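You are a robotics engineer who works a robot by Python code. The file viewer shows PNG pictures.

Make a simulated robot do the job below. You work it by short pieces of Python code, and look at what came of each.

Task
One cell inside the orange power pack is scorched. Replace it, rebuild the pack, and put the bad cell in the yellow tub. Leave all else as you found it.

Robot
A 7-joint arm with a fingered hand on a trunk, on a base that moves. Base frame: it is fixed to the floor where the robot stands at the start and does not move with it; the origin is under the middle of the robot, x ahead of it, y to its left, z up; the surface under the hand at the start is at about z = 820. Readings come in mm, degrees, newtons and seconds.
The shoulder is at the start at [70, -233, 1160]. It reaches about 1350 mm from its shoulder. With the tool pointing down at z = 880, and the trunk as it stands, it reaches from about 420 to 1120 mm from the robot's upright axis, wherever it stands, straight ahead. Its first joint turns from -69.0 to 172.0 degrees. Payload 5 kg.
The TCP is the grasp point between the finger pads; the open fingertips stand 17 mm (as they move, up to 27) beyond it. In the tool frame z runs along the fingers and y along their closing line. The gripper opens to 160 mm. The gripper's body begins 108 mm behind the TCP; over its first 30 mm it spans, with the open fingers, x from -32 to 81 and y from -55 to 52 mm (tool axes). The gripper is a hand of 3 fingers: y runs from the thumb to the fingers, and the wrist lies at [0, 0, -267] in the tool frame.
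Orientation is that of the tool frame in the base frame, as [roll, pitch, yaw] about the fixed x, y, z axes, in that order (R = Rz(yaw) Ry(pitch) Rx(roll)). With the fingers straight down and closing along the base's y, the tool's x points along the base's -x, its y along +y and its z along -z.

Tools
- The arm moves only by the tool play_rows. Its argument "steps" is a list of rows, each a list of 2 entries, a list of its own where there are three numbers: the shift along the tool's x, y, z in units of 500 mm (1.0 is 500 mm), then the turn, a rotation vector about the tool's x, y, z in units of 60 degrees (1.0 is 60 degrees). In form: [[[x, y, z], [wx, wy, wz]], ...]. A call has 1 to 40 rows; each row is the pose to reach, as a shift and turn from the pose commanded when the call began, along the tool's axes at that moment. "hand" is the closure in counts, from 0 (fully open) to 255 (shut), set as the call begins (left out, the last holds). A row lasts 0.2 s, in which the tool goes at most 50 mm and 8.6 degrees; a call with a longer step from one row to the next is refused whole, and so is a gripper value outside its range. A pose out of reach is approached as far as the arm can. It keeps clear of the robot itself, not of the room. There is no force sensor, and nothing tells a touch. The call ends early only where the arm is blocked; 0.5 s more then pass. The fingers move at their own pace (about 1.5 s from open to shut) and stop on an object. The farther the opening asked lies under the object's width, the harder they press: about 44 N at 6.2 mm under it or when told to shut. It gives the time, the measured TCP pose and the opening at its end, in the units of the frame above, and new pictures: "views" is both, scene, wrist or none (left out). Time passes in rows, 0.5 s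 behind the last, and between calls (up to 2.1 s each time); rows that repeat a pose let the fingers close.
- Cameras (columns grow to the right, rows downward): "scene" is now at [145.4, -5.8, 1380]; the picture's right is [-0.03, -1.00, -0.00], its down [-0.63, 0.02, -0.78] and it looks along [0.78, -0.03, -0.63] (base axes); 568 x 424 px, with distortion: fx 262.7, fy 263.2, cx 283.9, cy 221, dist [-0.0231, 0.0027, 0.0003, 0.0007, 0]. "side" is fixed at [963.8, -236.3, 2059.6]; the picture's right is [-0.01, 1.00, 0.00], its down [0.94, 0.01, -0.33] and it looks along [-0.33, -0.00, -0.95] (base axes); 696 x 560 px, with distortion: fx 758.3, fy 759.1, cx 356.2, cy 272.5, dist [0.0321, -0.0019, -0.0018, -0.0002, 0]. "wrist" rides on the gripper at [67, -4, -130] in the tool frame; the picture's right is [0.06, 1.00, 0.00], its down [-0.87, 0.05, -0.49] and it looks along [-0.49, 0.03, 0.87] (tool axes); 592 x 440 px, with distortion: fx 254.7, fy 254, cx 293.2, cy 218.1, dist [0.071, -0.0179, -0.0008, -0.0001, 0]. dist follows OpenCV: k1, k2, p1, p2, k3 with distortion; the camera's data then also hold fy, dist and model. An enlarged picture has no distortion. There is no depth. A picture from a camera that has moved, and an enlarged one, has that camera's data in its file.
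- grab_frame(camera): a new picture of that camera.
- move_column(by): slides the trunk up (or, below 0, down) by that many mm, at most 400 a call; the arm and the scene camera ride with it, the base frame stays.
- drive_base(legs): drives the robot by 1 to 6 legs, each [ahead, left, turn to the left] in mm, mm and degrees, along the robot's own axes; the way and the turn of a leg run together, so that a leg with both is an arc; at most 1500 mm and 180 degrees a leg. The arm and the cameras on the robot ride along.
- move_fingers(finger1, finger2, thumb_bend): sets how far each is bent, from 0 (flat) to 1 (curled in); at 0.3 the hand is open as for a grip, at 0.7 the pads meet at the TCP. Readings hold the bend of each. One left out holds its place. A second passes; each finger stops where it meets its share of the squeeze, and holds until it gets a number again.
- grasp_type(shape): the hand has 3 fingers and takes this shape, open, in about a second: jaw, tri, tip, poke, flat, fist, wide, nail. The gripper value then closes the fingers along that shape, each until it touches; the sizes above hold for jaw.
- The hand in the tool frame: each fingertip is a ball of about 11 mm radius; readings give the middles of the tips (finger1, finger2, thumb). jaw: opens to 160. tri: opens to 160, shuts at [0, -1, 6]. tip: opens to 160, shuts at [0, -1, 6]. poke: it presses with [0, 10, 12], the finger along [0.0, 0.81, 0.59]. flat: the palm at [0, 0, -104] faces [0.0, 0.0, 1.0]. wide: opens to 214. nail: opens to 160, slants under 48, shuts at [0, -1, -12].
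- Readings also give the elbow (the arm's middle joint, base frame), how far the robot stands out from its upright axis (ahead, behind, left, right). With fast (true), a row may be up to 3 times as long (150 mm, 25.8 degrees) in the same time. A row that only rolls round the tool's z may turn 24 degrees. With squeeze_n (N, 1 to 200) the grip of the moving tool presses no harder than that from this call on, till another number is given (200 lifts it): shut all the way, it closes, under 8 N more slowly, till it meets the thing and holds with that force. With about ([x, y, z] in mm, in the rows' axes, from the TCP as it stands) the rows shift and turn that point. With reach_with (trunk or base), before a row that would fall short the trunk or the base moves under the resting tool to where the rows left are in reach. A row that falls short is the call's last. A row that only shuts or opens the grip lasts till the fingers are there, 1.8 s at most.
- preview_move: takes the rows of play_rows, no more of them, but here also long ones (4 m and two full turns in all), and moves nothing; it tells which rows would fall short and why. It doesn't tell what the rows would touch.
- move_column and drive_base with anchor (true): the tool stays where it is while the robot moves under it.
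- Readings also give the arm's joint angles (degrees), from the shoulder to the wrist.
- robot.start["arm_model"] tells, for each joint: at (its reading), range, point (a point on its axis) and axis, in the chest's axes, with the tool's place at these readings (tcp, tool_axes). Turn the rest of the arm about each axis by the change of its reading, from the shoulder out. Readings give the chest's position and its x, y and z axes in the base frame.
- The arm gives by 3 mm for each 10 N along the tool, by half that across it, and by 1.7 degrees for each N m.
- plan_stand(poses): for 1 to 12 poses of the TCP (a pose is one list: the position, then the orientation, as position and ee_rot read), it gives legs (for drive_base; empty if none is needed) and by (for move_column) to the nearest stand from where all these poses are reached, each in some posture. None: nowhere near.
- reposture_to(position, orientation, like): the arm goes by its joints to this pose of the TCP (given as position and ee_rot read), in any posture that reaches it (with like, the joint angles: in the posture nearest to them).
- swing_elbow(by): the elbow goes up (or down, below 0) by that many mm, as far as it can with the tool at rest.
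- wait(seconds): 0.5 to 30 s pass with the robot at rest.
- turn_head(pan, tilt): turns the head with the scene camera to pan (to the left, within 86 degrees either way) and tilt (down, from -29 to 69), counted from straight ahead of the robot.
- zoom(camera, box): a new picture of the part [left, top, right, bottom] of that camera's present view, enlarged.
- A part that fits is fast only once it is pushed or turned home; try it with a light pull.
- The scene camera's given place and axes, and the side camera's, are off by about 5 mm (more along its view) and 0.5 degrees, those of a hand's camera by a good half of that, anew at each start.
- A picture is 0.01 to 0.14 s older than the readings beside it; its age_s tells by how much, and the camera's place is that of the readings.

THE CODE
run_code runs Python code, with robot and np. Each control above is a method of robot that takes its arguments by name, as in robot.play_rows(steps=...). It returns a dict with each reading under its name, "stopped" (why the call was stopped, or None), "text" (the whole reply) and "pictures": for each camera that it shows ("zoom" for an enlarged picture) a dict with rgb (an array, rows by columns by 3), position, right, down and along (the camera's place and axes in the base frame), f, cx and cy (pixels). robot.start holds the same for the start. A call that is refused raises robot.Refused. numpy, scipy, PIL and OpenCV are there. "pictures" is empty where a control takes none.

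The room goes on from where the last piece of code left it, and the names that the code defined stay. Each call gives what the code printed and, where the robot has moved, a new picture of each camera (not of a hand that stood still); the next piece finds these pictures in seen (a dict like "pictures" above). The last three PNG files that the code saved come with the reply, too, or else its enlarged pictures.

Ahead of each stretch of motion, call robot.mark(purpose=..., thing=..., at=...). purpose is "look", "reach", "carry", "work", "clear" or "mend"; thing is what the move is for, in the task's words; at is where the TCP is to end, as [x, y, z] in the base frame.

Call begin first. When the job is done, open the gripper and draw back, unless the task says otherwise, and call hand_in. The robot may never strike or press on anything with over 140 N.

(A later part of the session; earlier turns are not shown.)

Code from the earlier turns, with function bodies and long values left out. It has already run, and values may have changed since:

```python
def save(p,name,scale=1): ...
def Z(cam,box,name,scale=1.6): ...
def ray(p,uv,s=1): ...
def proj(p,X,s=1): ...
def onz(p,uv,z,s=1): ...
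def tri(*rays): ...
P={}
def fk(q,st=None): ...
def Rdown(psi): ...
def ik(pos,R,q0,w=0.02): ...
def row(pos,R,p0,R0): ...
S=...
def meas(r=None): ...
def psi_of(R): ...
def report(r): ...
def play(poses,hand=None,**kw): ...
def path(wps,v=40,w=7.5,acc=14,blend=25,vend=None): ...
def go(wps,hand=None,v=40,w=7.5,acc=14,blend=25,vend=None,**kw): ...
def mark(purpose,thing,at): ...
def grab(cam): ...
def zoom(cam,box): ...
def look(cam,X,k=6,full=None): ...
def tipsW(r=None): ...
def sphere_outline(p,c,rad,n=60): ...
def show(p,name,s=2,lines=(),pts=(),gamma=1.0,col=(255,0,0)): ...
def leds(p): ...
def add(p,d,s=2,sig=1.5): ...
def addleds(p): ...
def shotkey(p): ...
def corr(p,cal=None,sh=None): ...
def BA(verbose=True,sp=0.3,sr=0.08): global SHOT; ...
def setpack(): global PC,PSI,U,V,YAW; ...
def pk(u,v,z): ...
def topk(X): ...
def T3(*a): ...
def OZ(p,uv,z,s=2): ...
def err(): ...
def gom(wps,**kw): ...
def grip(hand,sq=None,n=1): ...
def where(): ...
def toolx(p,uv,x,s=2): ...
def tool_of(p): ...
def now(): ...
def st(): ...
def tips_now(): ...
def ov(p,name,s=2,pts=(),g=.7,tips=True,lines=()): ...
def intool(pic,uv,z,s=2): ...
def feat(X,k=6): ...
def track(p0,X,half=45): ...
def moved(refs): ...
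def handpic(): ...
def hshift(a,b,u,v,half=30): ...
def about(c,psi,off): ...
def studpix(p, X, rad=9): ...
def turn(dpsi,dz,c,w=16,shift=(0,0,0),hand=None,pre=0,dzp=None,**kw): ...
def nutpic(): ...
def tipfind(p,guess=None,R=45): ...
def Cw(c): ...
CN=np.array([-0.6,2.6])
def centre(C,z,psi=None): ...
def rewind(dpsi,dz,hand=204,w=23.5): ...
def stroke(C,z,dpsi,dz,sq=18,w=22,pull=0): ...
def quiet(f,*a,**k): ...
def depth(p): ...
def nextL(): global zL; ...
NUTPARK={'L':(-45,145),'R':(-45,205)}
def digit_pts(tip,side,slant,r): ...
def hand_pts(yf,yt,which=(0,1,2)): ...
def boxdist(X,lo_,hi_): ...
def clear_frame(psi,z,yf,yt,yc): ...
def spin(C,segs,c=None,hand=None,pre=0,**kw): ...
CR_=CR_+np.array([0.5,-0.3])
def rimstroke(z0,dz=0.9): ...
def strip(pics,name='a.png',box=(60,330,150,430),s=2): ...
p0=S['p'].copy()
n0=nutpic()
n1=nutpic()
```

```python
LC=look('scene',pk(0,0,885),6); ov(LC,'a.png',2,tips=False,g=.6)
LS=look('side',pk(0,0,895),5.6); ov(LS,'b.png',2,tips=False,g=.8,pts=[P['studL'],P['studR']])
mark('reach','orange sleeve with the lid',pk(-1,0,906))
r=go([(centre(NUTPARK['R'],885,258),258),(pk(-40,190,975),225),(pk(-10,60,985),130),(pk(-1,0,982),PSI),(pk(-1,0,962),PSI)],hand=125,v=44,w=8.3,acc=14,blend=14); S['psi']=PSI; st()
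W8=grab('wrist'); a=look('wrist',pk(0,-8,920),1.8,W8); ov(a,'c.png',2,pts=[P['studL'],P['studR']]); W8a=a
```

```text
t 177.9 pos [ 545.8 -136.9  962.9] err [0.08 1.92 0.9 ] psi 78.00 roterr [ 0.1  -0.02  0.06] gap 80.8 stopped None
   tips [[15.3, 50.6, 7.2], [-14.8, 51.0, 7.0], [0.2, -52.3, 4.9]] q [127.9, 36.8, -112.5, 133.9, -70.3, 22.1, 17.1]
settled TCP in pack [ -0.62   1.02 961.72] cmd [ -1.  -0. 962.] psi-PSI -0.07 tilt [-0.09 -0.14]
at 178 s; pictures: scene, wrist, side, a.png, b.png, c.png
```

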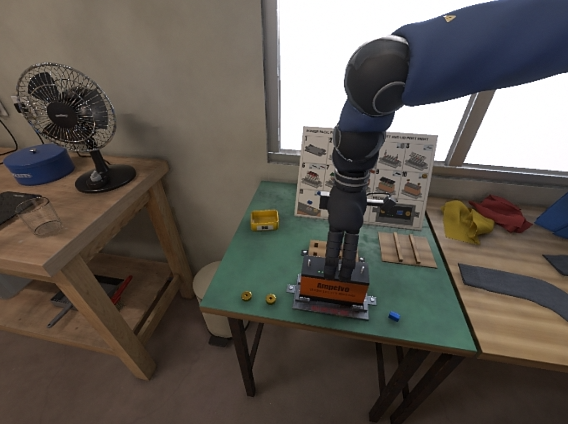

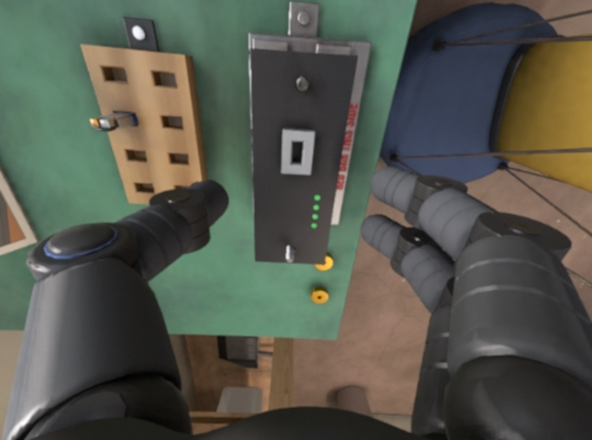

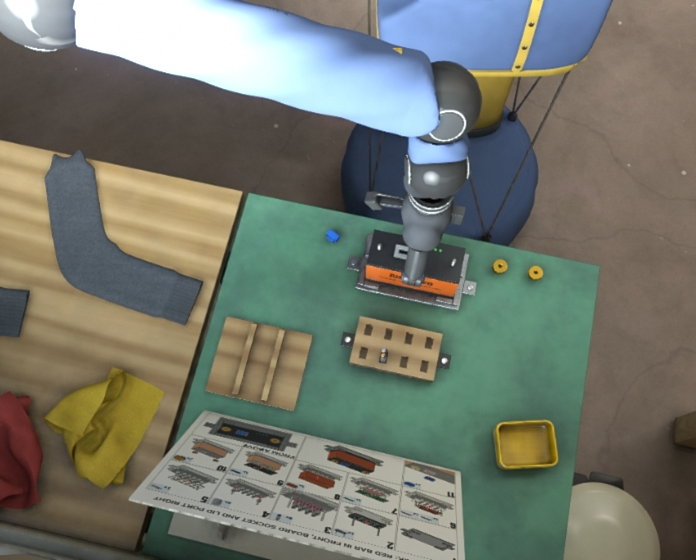

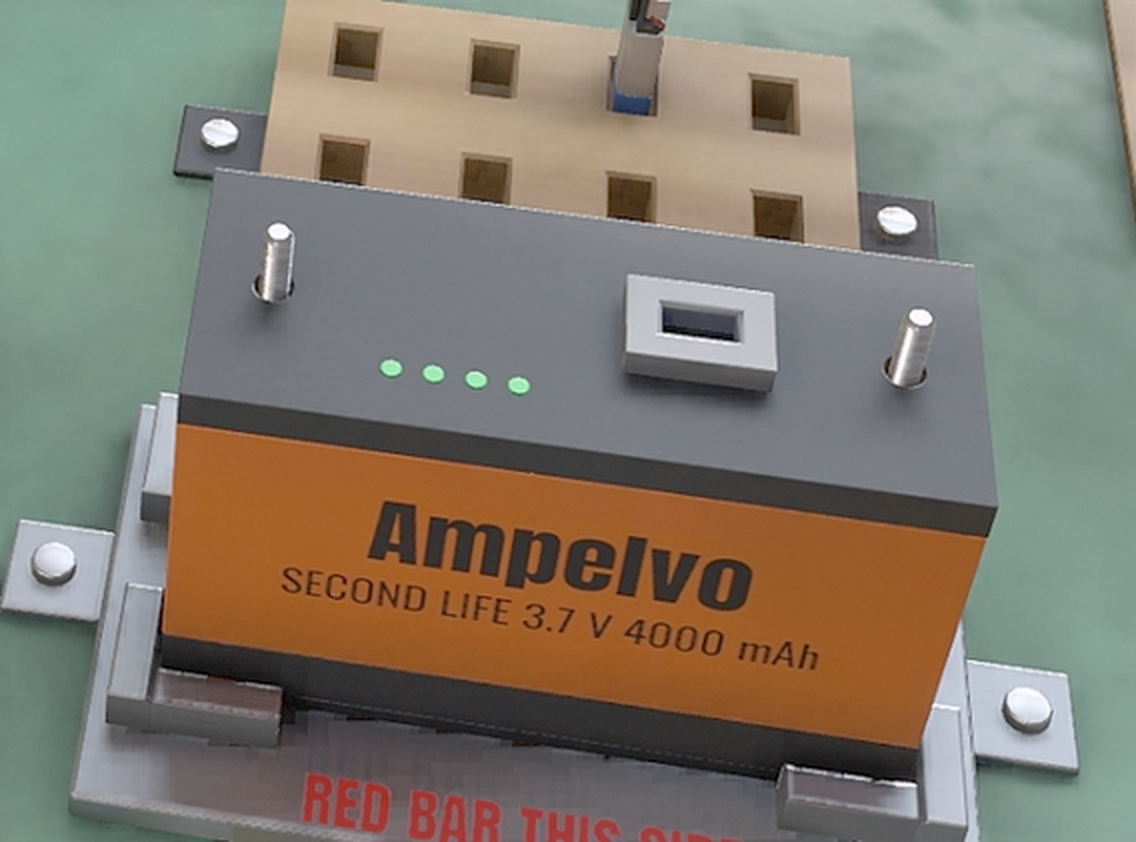

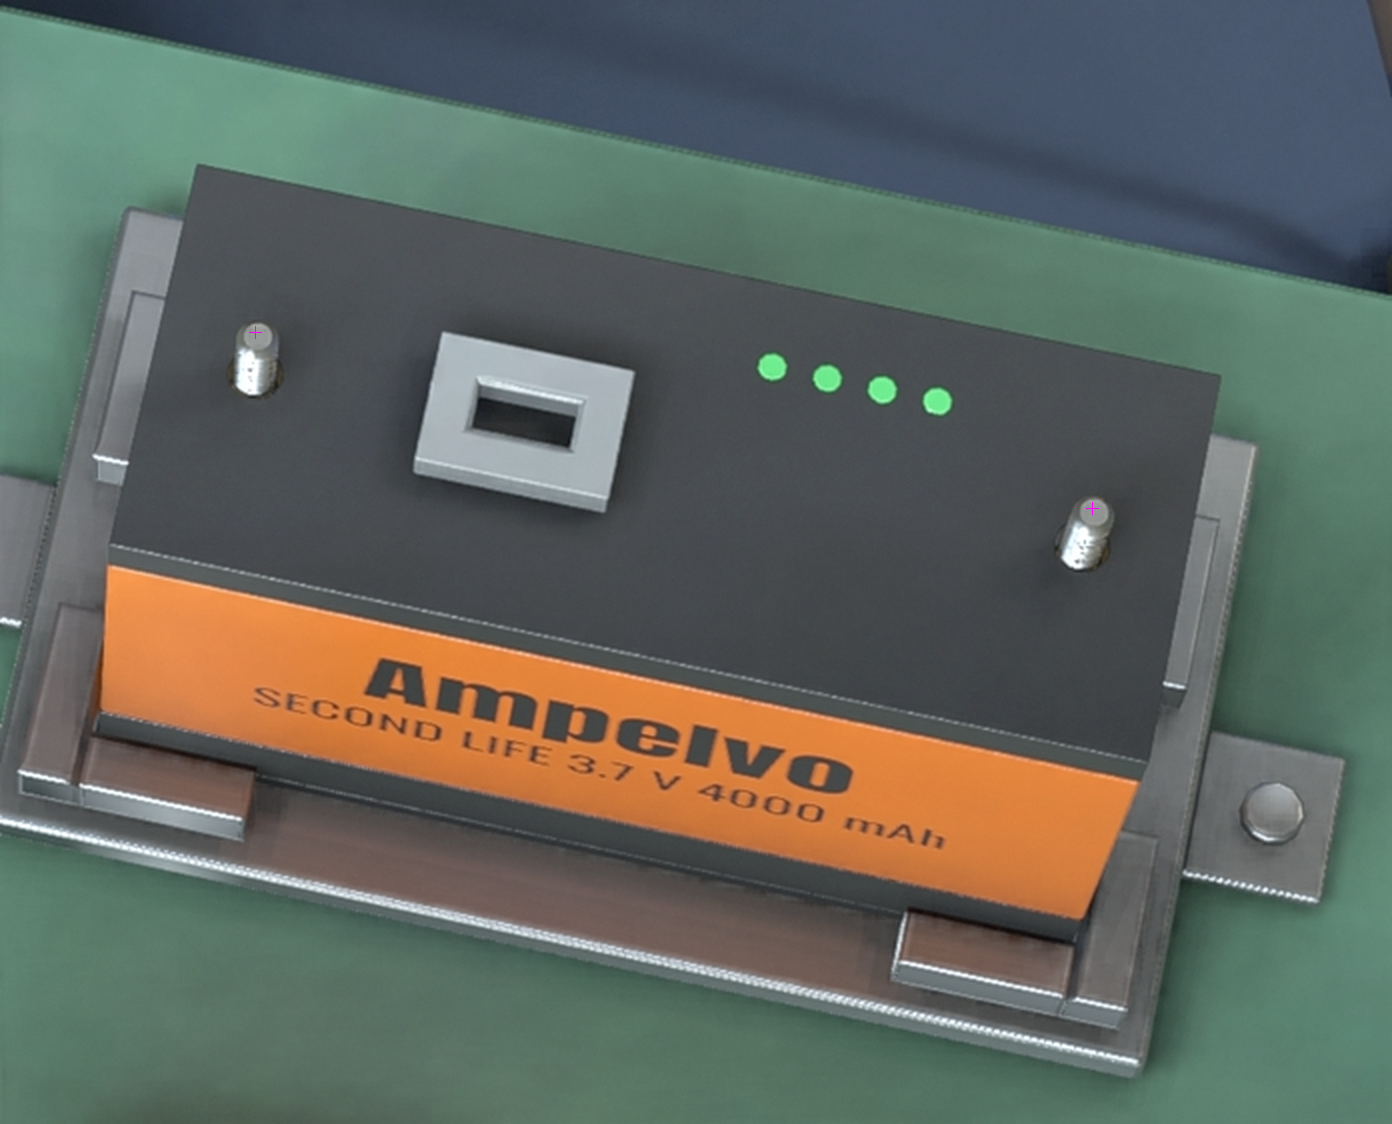

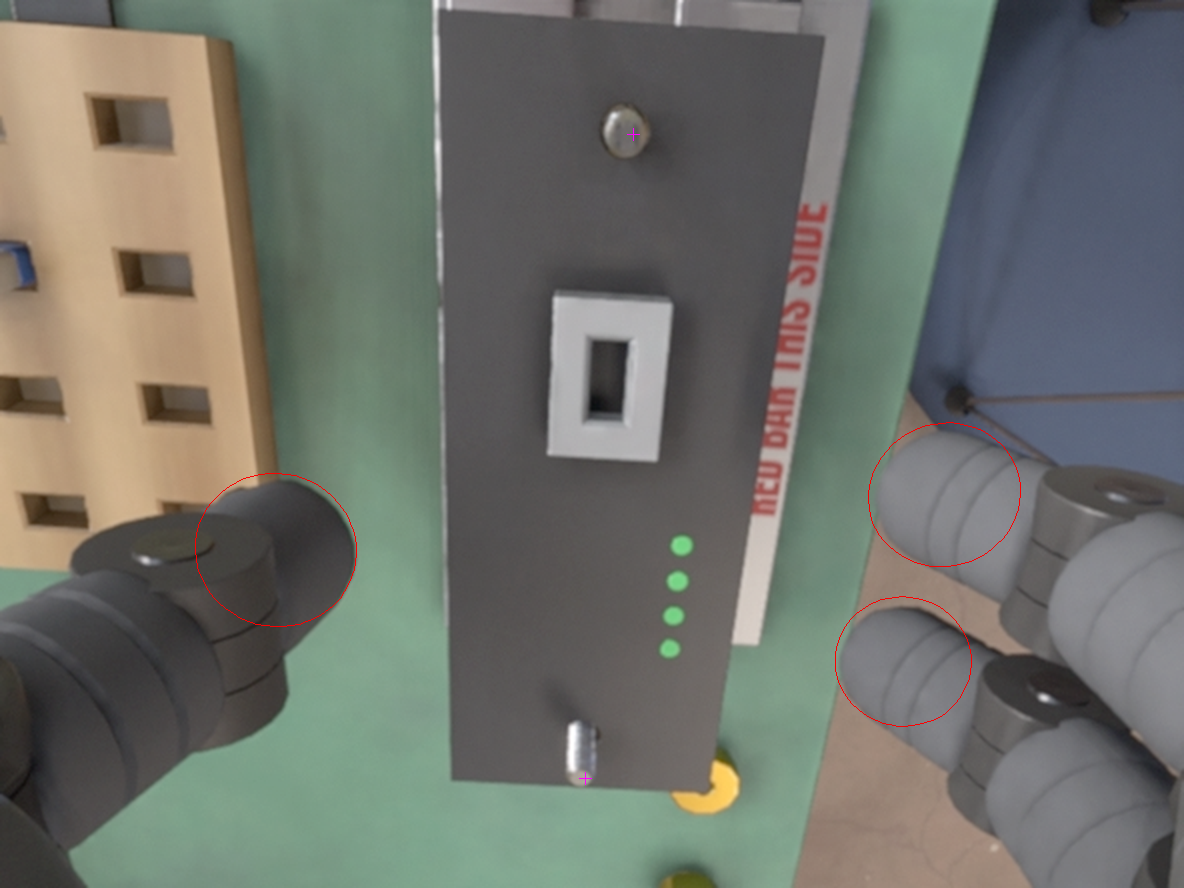

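```python
cs=np.array([intool(W8a,uv,962.2-920.5) for uv in ((438,9),(824,37),(711,792),(451,779))]); print(cs,cs.mean(0))
print('lid bottom',T3((LS,(108,565)),(LS,(108,565)))[1], [OZ(LC,(992,537),z) for z in (911,912.5,914)],[OZ(LC,(920,748),z) for z in (842,844,846)])
c=cs.mean(0); C=Cw(c); print(C)
COV=pk(C[0]-1.0,C[1],905)
r=go([(COV,PSI)],hand=140,v=22,acc=7)
r=grip(255,10); st()
W9=grab('wrist'); a=look('wrist',pk(0,-8,920),1.35,W9); ov(a,'a.png',2,pts=[P['studL'],P['studR']]); W9a=a
```

```text
[[ 75.59 -31.34  41.7 ]
 [ 75.74  28.13  41.7 ]
 [-73.74  29.44  41.7 ]
 [-73.96 -30.86  41.7 ]] [ 0.91 -1.16 41.7 ]
lid bottom [0.0, 0.0] [array([-28.67, -75.44, 911.  ]), array([-29.92, -75.06, 912.5 ]), array([-31.16, -74.67, 914.  ])] [array([-26.69, -75.46, 842.  ]), array([-28.14, -75.01, 844.  ]), array([-29.59, -74.56, 846.  ])]
[  0.16  -0.91 962.  ]
t 179.5 pos [ 544.9 -138.5  906.5] err [-0.78  1.24  1.5 ] psi 78.00 roterr [ 0.17 -0.14  0.06] gap 71.7 stopped None
   tips [[15.3, 46.4, 5.7], [-14.9, 45.8, 5.7], [0.4, -47.6, 4.4]] q [123.2, 36.1, -115.0, 134.7, -68.5, 15.4, 17.8]
t 180.9 pos [ 545.2 -138.6  906. ] err [-0.48  1.14  1.  ] psi 78.00 roterr [ 0.2  -0.04  0.06] gap 55.1 stopped None
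   tips [[14.5, 37.3, 7.2], [-15.2, 36.7, 6.6], [-0.3, -39.6, 4.9]] q [123.1, 36.2, -115.0, 134.7, -68.5, 15.4, 17.7]
settled TCP in pack [ -1.47   1.73 905.41] cmd [ -0.84  -0.91 905.  ] psi-PSI -0.04 tilt [-0.02 -0.21]
at 182 s; pictures: scene, wrist, side, a.png
```

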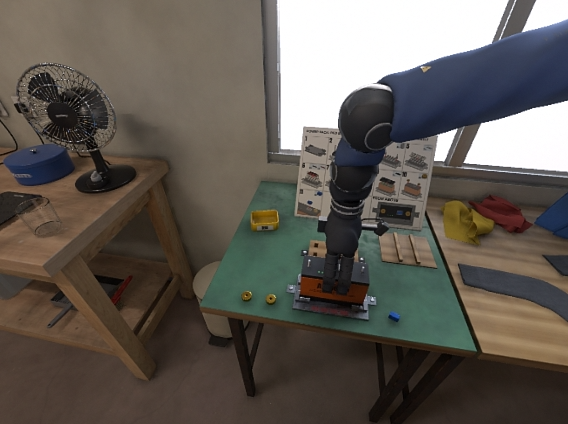

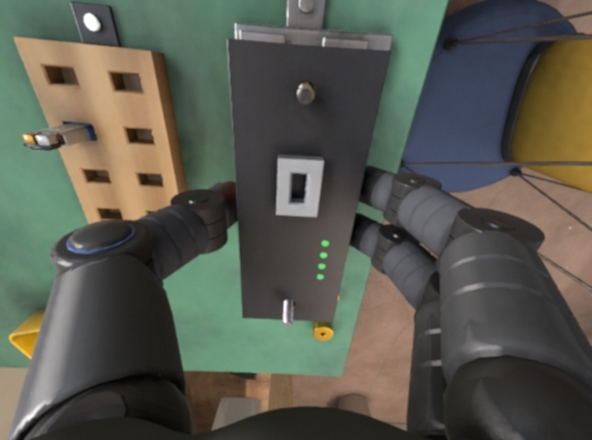

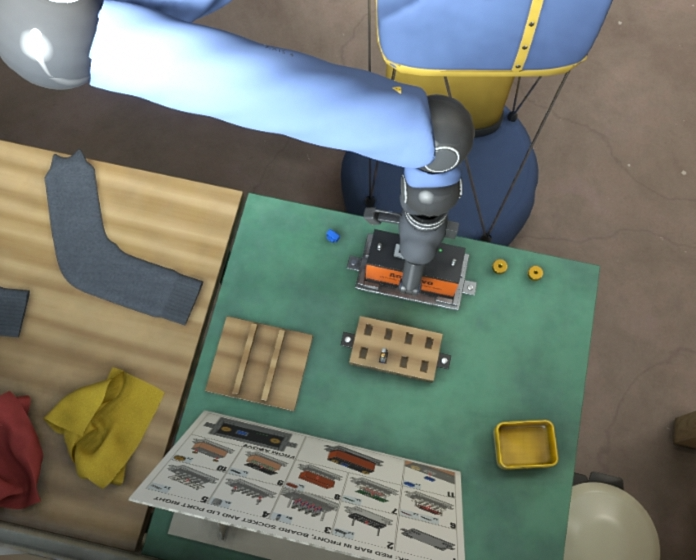

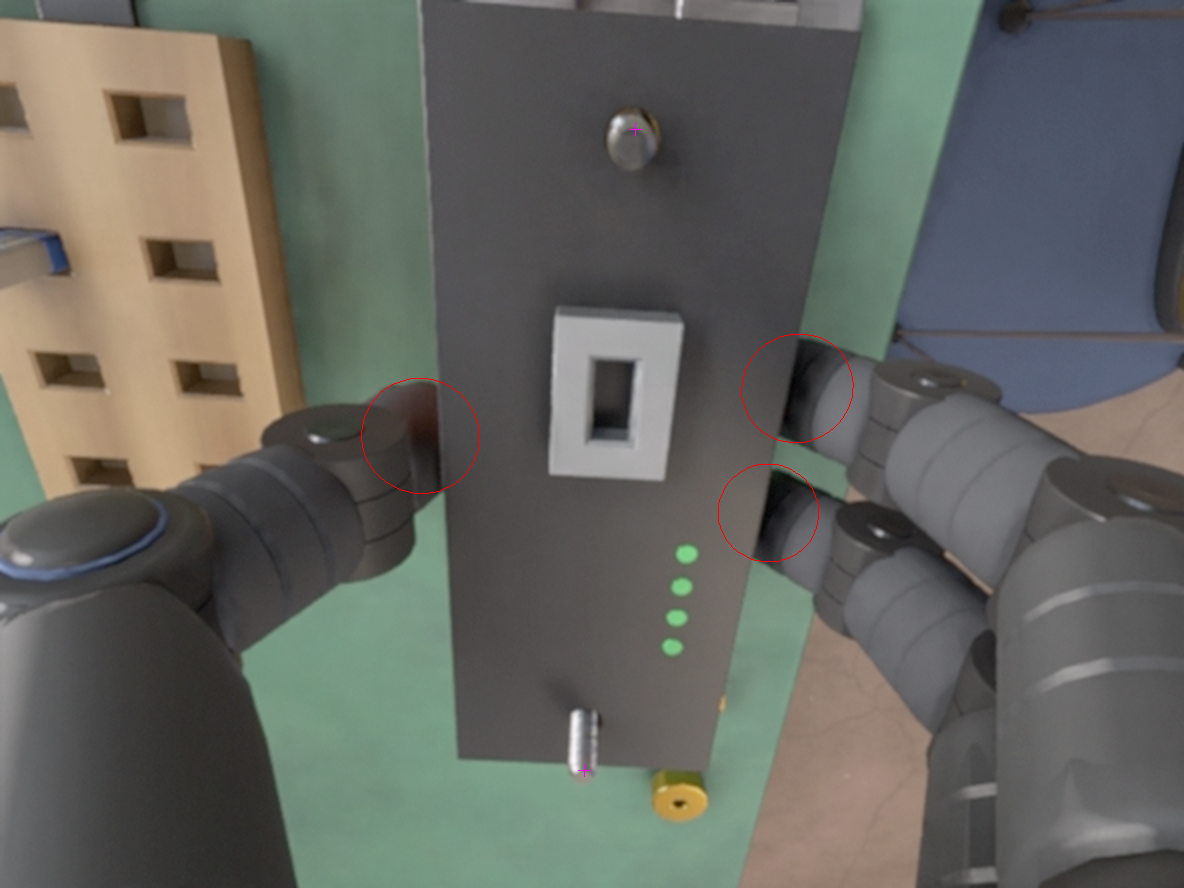

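```python
mark('carry','orange sleeve with the lid: lift off and set aside',pk(70,215,879))
r=go([(COV+[0,0,25],PSI)],v=7,acc=3); st()
a=look('scene',pk(0,0,890),5.5); ov(a,'a.png',2,tips=False,g=.6)
W10=grab('wrist'); a=zoom('wrist',[100,0,500,330]); ov(a,'b.png',2,tips=False); COVREF=a
```

```text
t 183.6 pos [ 544.7 -137.8  932.3] err [-0.98  1.94  2.3 ] psi 78.10 roterr [ 0.17 -0.14  0.16] gap 55.0 stopped None
   tips [[14.9, 37.1, 5.7], [-15.2, 36.7, 6.6], [-0.4, -40.9, 5.6]] q [125.6, 36.5, -114.1, 134.5, -69.0, 18.5, 17.5]
settled TCP in pack [ -1.6    1.06 930.43] cmd [ -0.84  -0.91 930.  ] psi-PSI 0.05 tilt [ 0.09 -0.13]
at 184 s; pictures: scene, wrist, side, a.png, b.png
```

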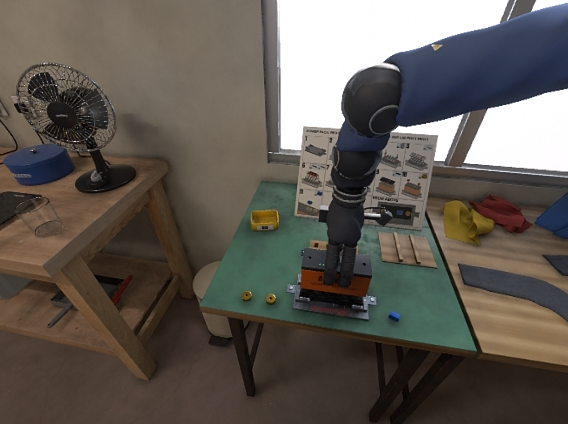

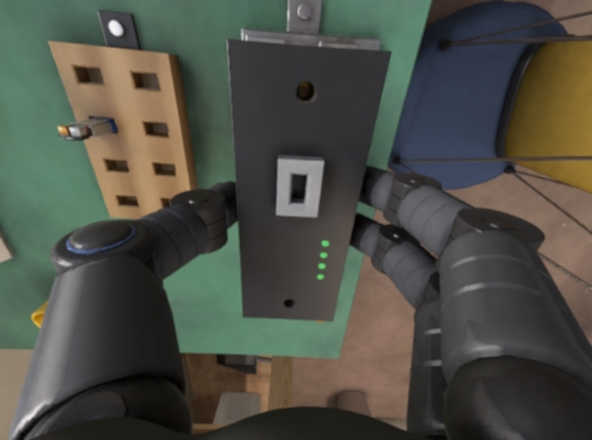

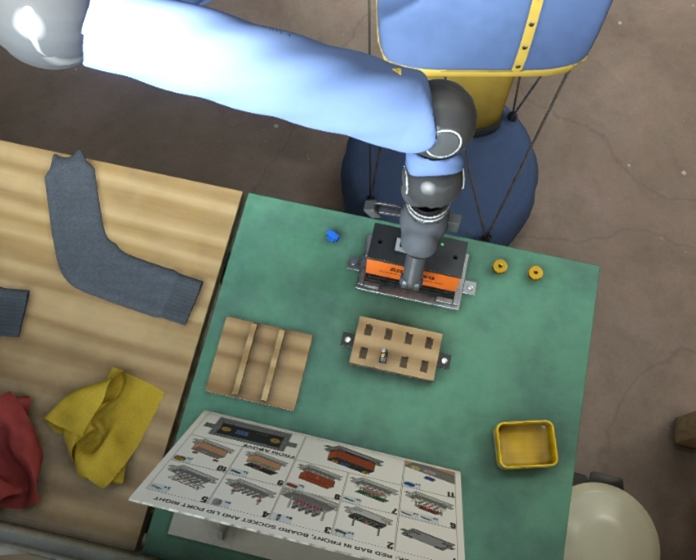

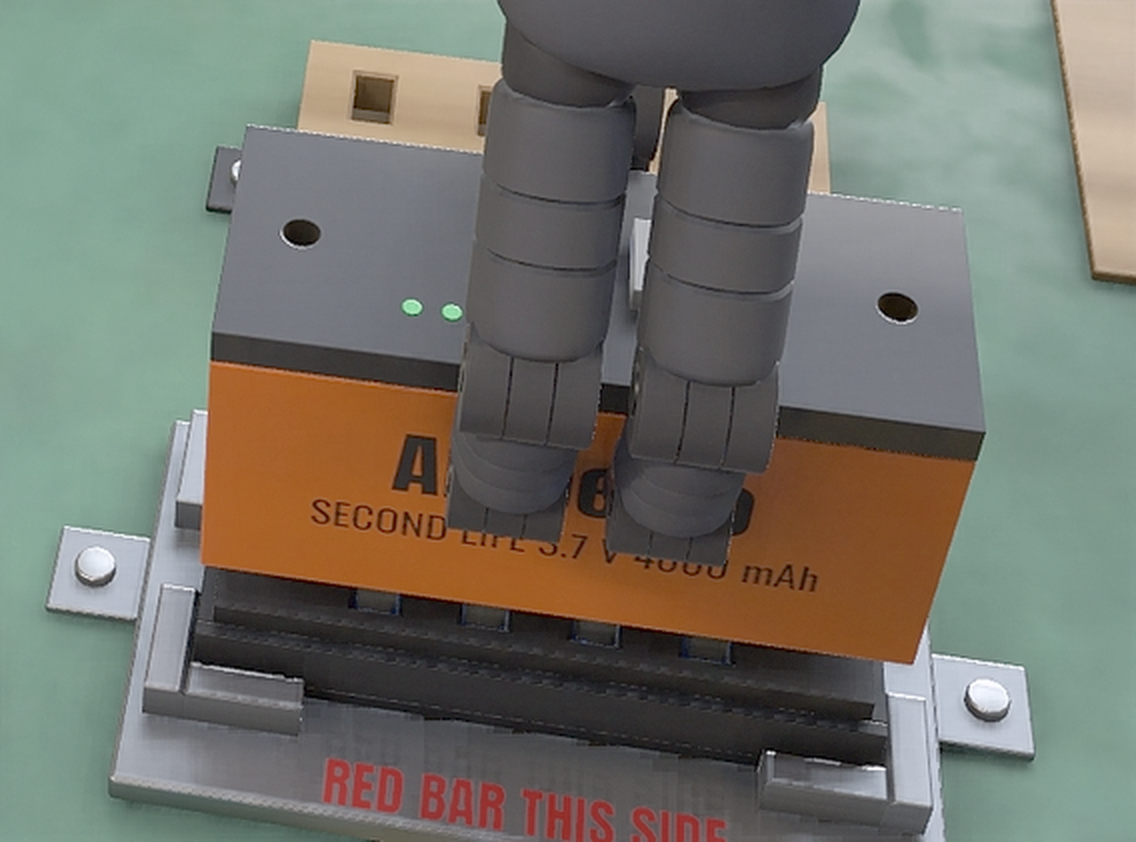

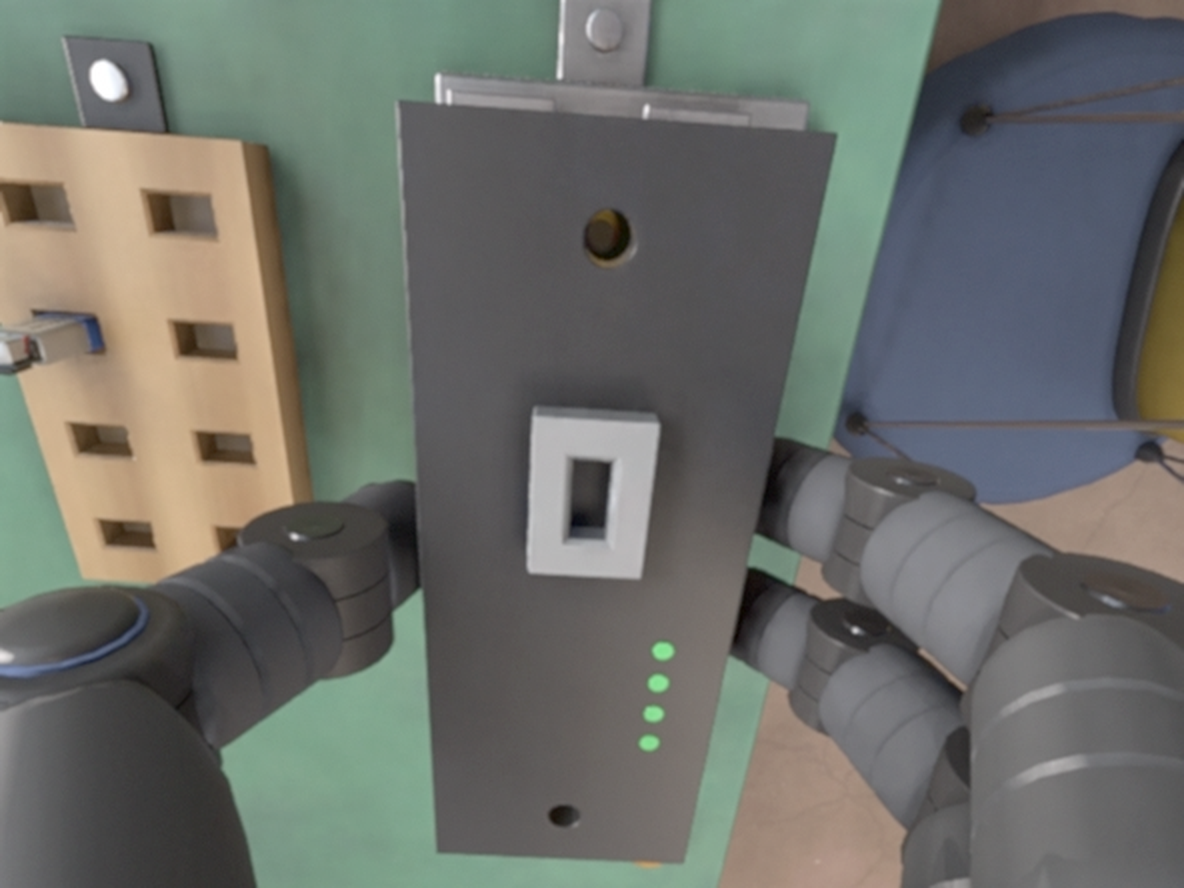

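```python
COVPARK=(70,215)
r=go([(COV+[0,0,88],PSI)],v=14,acc=5,vend=14)
r=go([(COV+[0,0,122],PSI),(pk(*COVPARK,1015),PSI),(pk(*COVPARK,882),PSI)],v=34,acc=8,blend=22,vend=5); st()
a=zoom('wrist',[100,0,500,330]); ov(a,'a.png',1.5,tips=False)
IC=look('scene',pk(0,0,880),6); ov(IC,'b.png',2,tips=False,g=.7)
IS=look('side',pk(0,0,885),5.8); ov(IS,'c.png',2,tips=False,g=.8)
```

```text
t 185.2 pos [ 544.7 -138.7  993.4] err [-0.98  1.04  0.4 ] psi 78.00 roterr [ 0.2  -0.04  0.06] gap 55.0 stopped None
   tips [[14.9, 37.1, 5.7], [-15.2, 36.7, 6.6], [-0.4, -40.9, 5.6]] q [130.6, 37.3, -111.4, 133.2, -71.3, 25.7, 16.3]
t 189.0 pos [662.3  58.2 883.6] err [2.21 1.6  1.6 ] psi 78.00 roterr [ 0.1  -0.02  0.06] gap 55.0 stopped None
   tips [[14.9, 37.1, 5.7], [-15.2, 36.7, 6.6], [-0.4, -40.9, 5.6]] q [118.4, 13.4, -115.4, 111.0, -63.3, 19.1, 18.0]
settled TCP in pack [ 71.78 216.72 883.91] cmd [ 70. 215. 882.] psi-PSI 0.05 tilt [ 0.08 -0.14]
at 189 s; pictures: scene, wrist, side, a.png, b.png, c.png
```

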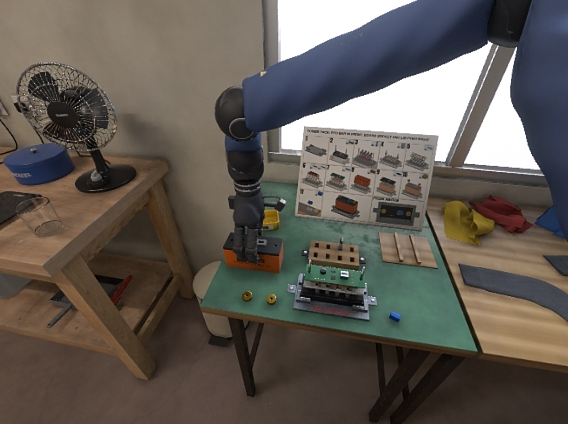

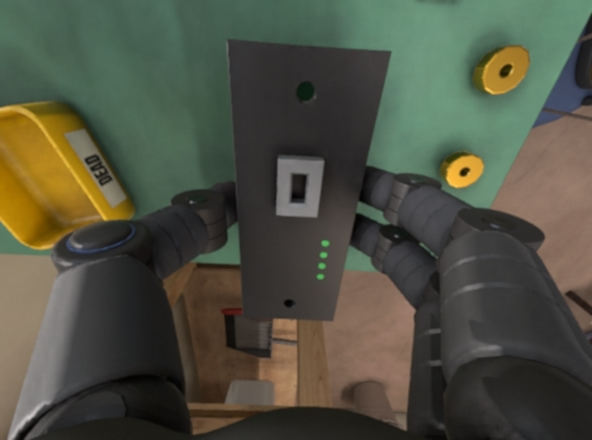

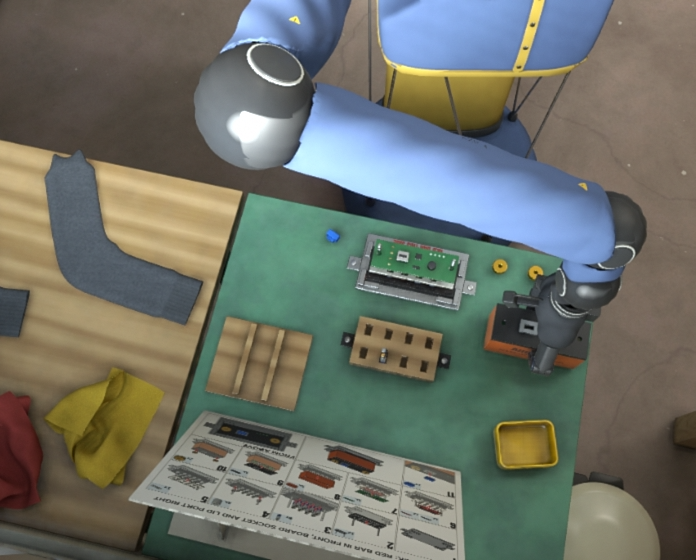

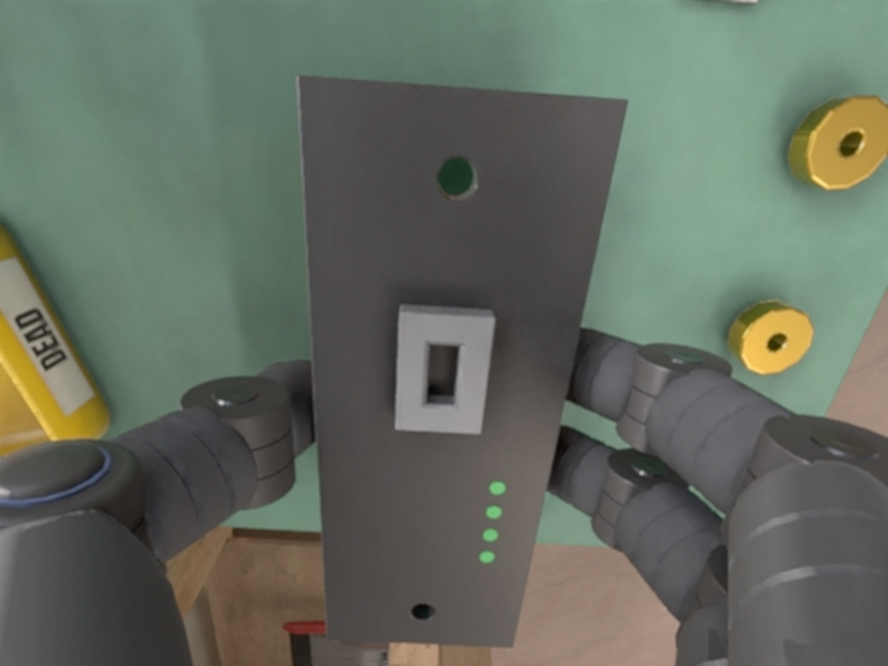

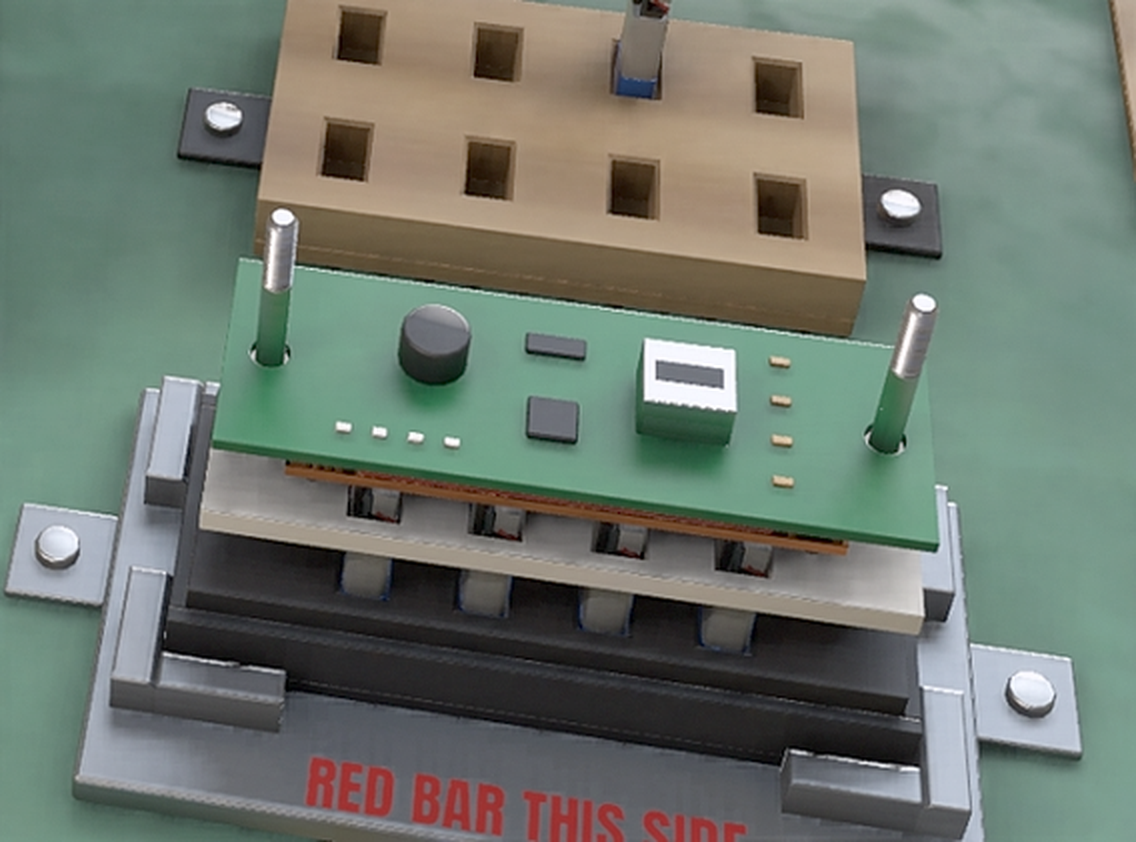

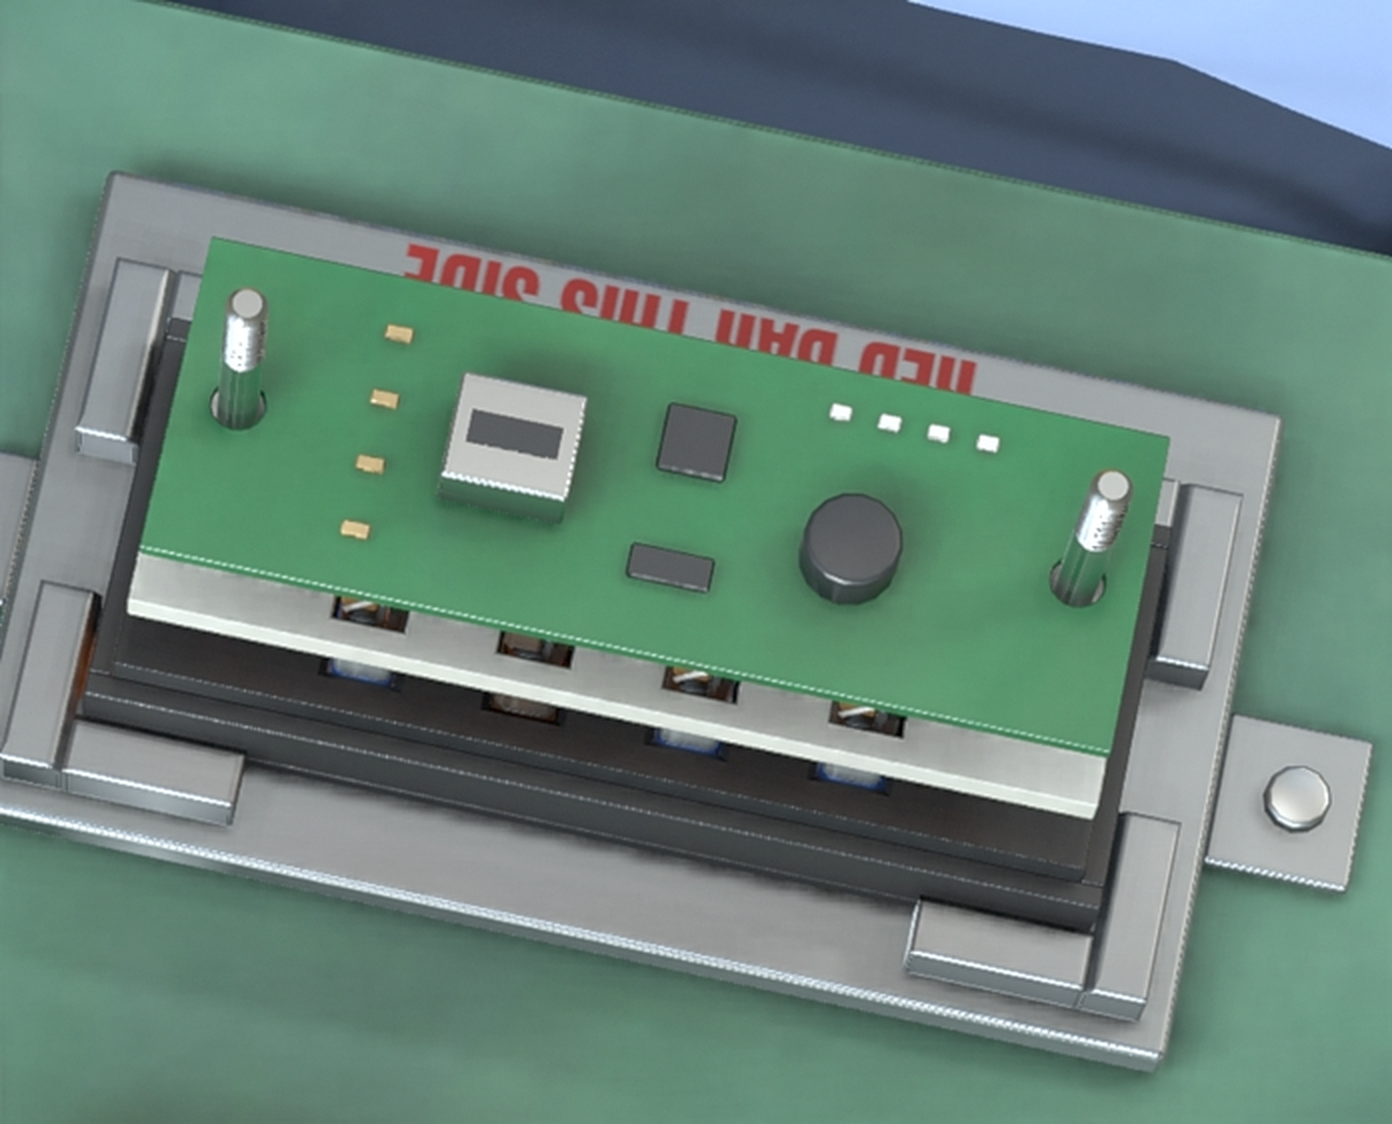

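```python
r=go([(pk(*COVPARK,877.3),PSI)],v=1.8,acc=2,squeeze_n=6); st()
mark('clear','orange sleeve with the lid',pk(*COVPARK,935))
r=grip(135)
a=zoom('wrist',[100,0,500,330]); ov(a,'a.png',1.2,tips=False)
for n,a_,b_ in (('studR',(247,302),(924,303)),('studL',(1113,486),(283,217)),('board nR',(213,238),(938,541)),('board nL',(1169,437),(213,441)),('board fL',(1109,750),(240,259)),
 ('socket nR',(465,373),(736,411)),('socket fL',(567,497),(644,339)),('cap top',(853,541),(436,330)),('led',(988,441),(343,426))):
    print(n,T3((IS,a_),(IC,b_)))
for z in (872,874,876,878): print(z,'comb top nL',OZ(IC,(200,510),z),'nR',OZ(IC,(923,614),z),'fR',OZ(IS,(128,601),z),'fL',OZ(IS,(1095,804),z))
for z in (868,870,872): print(z,'comb bot nL',OZ(IC,(200,528),z),'nR',OZ(IC,(920,633),z))
for z in (884,886,888): print(z,'bar',OZ(IC,(286,463),z),OZ(IC,(848,545),z))
for z in (848,850,852): print(z,'base top',OZ(IC,(188,588),z),OZ(IC,(908,694),z),OZ(IS,(113,661),z),OZ(IS,(1084,864),z))
print([OZ(IC,(936,550),z) for z in (896,897,898,899)])
```

```text
t 190.0 pos [660.8  56.5 880.2] err [ 0.71 -0.1   2.9 ] psi 78.00 roterr [ 0.17 -0.14  0.06] gap 55.0 stopped None
   tips [[14.9, 37.1, 5.7], [-15.2, 36.7, 6.6], [-0.4, -40.9, 5.6]] q [118.1, 13.5, -115.4, 111.1, -63.2, 18.6, 18.1]
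settled TCP in pack [ 71.57 217.24 877.5 ] cmd [ 70.  215.  877.3] psi-PSI 0.05 tilt [ 0.05 -0.19]
t 191.1 pos [661.2  57.5 879.2] err [1.11 0.9  1.9 ] psi 78.00 roterr [ 0.17 -0.14  0.06] gap 74.8 stopped None
   tips [[15.5, 48.3, 5.6], [-14.8, 47.8, 6.2], [-0.2, -50.6, 4.9]] q [118.0, 13.4, -115.5, 111.1, -63.2, 18.6, 18.1]
studR (array([ -0.02, -59.74, 935.45]), [0.09, 0.09])
studL (array([  0.22,  60.17, 935.36]), [0.21, 0.21])
board nR (array([-23.27, -68.25, 896.43]), [0.13, 0.13])
board nL (array([-23.75,  68.94, 895.78]), [0.27, 0.27])
board fL (array([ 23.74,  69.  , 896.07]), [0.16, 0.16])
socket nR (array([ -7.34, -29.37, 906.6 ]), [0.3, 0.3])
socket fL (array([  7.57, -11.81, 906.66]), [0.24, 0.24])
cap top (array([  4.43,  28.32, 904.52]), [0.15, 0.15])
led (array([-16.93,  44.28, 897.45]), [0.14, 0.14])
872 comb top nL [-22.15  70.33 872.  ] nR [-21.59 -70.23 872.  ] fR [ 24.15 -69.57 872.  ] fL [ 23.73  70.28 872.  ]
874 comb top nL [-23.7   70.23 874.  ] nR [-23.14 -69.78 874.  ] fR [ 24.82 -69.47 874.  ] fL [ 24.41  70.15 874.  ]
876 comb top nL [-25.25  70.13 876.  ] nR [-24.69 -69.33 876.  ] fR [ 25.5  -69.36 876.  ] fL [ 25.09  70.01 876.  ]
878 comb top nL [-26.8   70.03 878.  ] nR [-26.24 -68.88 878.  ] fR [ 26.18 -69.26 878.  ] fL [ 25.77  69.88 878.  ]
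868 comb bot nL [-23.45  69.99 868.  ] nR [-23.08 -70.33 868.  ]
870 comb bot nL [-24.98  69.89 870.  ] nR [-24.62 -69.88 870.  ]
872 comb bot nL [-26.51  69.79 872.  ] nR [-26.15 -69.43 872.  ]
884 bar [-17.07  54.4  884.  ] [-17.26 -54.17 884.  ]
886 bar [-18.67  54.36 886.  ] [-18.87 -53.77 886.  ]
888 bar [-20.28  54.32 888.  ] [-20.48 -53.37 888.  ]
848 base top [-23.42  71.55 848.  ] [-22.81 -71.71 848.  ] [ 25.46 -70.96 848.  ] [ 24.85  71.95 848.  ]
850 base top [-24.89  71.45 850.  ] [-24.29 -71.28 850.  ] [ 26.12 -70.86 850.  ] [ 25.51  71.82 850.  ]
852 base top [-26.37  71.35 852.  ] [-25.77 -70.84 852.  ] [ 26.79 -70.76 852.  ] [ 26.18  71.69 852.  ]
[array([-25.1 , -67.99, 896.  ]), array([-25.91, -67.76, 897.  ]), array([-26.72, -67.52, 898.  ]), array([-27.53, -67.29, 899.  ])]
at 191 s; pictures: scene, wrist, side, a.png
```

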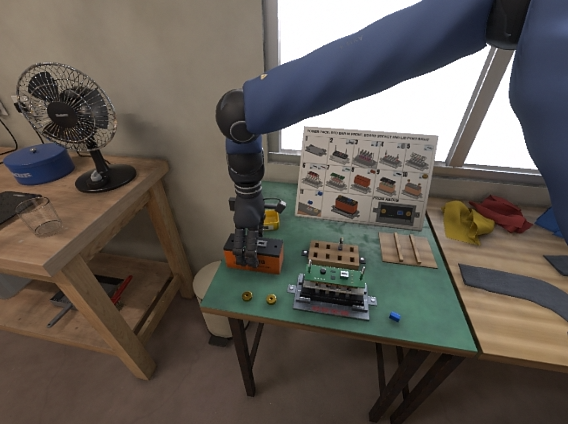

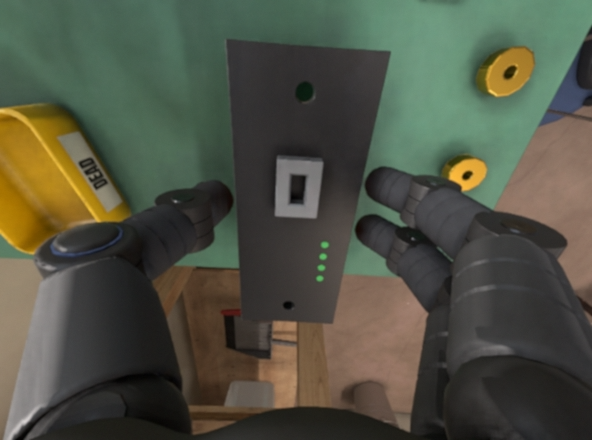

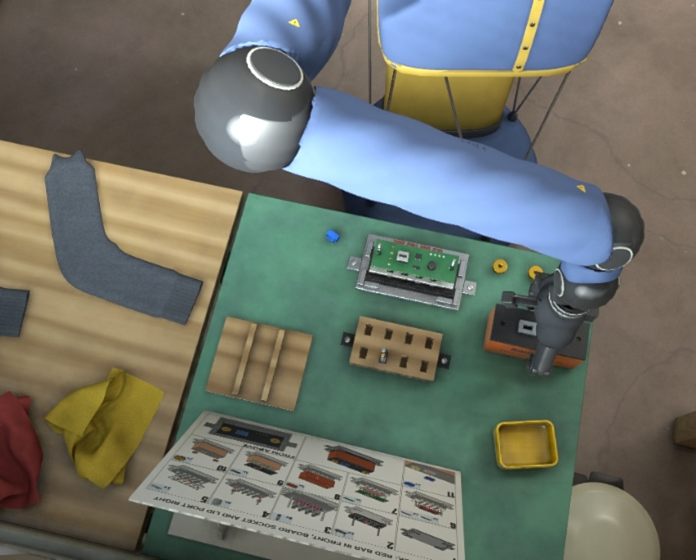

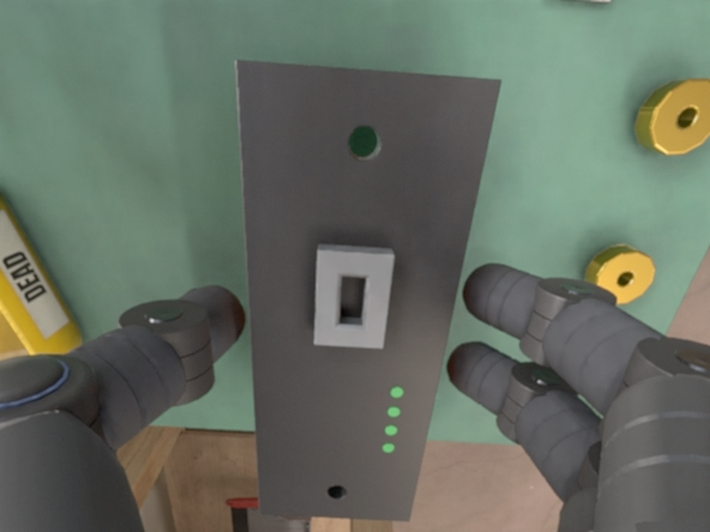

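```python
mark('reach','white plate with the bars and the board',pk(-1,0,878))
r=go([(pk(*COVPARK,950),PSI),(pk(-0.8,20,968),PSI),(pk(-0.8,-0.8,935),PSI),(pk(-0.8,-0.8,908),PSI)],hand=150,v=40,acc=12,blend=16); st()
W11=grab('wrist'); a=zoom('wrist',[130,20,470,320]); ov(a,'a.png',2,pts=[P['studL'],P['studR']]); W11a=a
```

```text
t 194.0 pos [ 546.5 -138.1  909.2] err [0.75 1.54 1.2 ] psi 78.00 roterr [ 0.17 -0.14  0.06] gap 66.0 stopped None
   tips [[15.1, 42.8, 6.5], [-15.3, 43.1, 6.1], [-0.1, -45.0, 5.2]] q [125.2, 35.5, -117.2, 134.6, -66.5, 16.0, 17.7]
settled TCP in pack [ -0.22   0.27 907.9 ] cmd [ -0.8  -0.8 908. ] psi-PSI 0.08 tilt [ 0.07 -0.14]
at 194 s; pictures: scene, wrist, side, a.png
```

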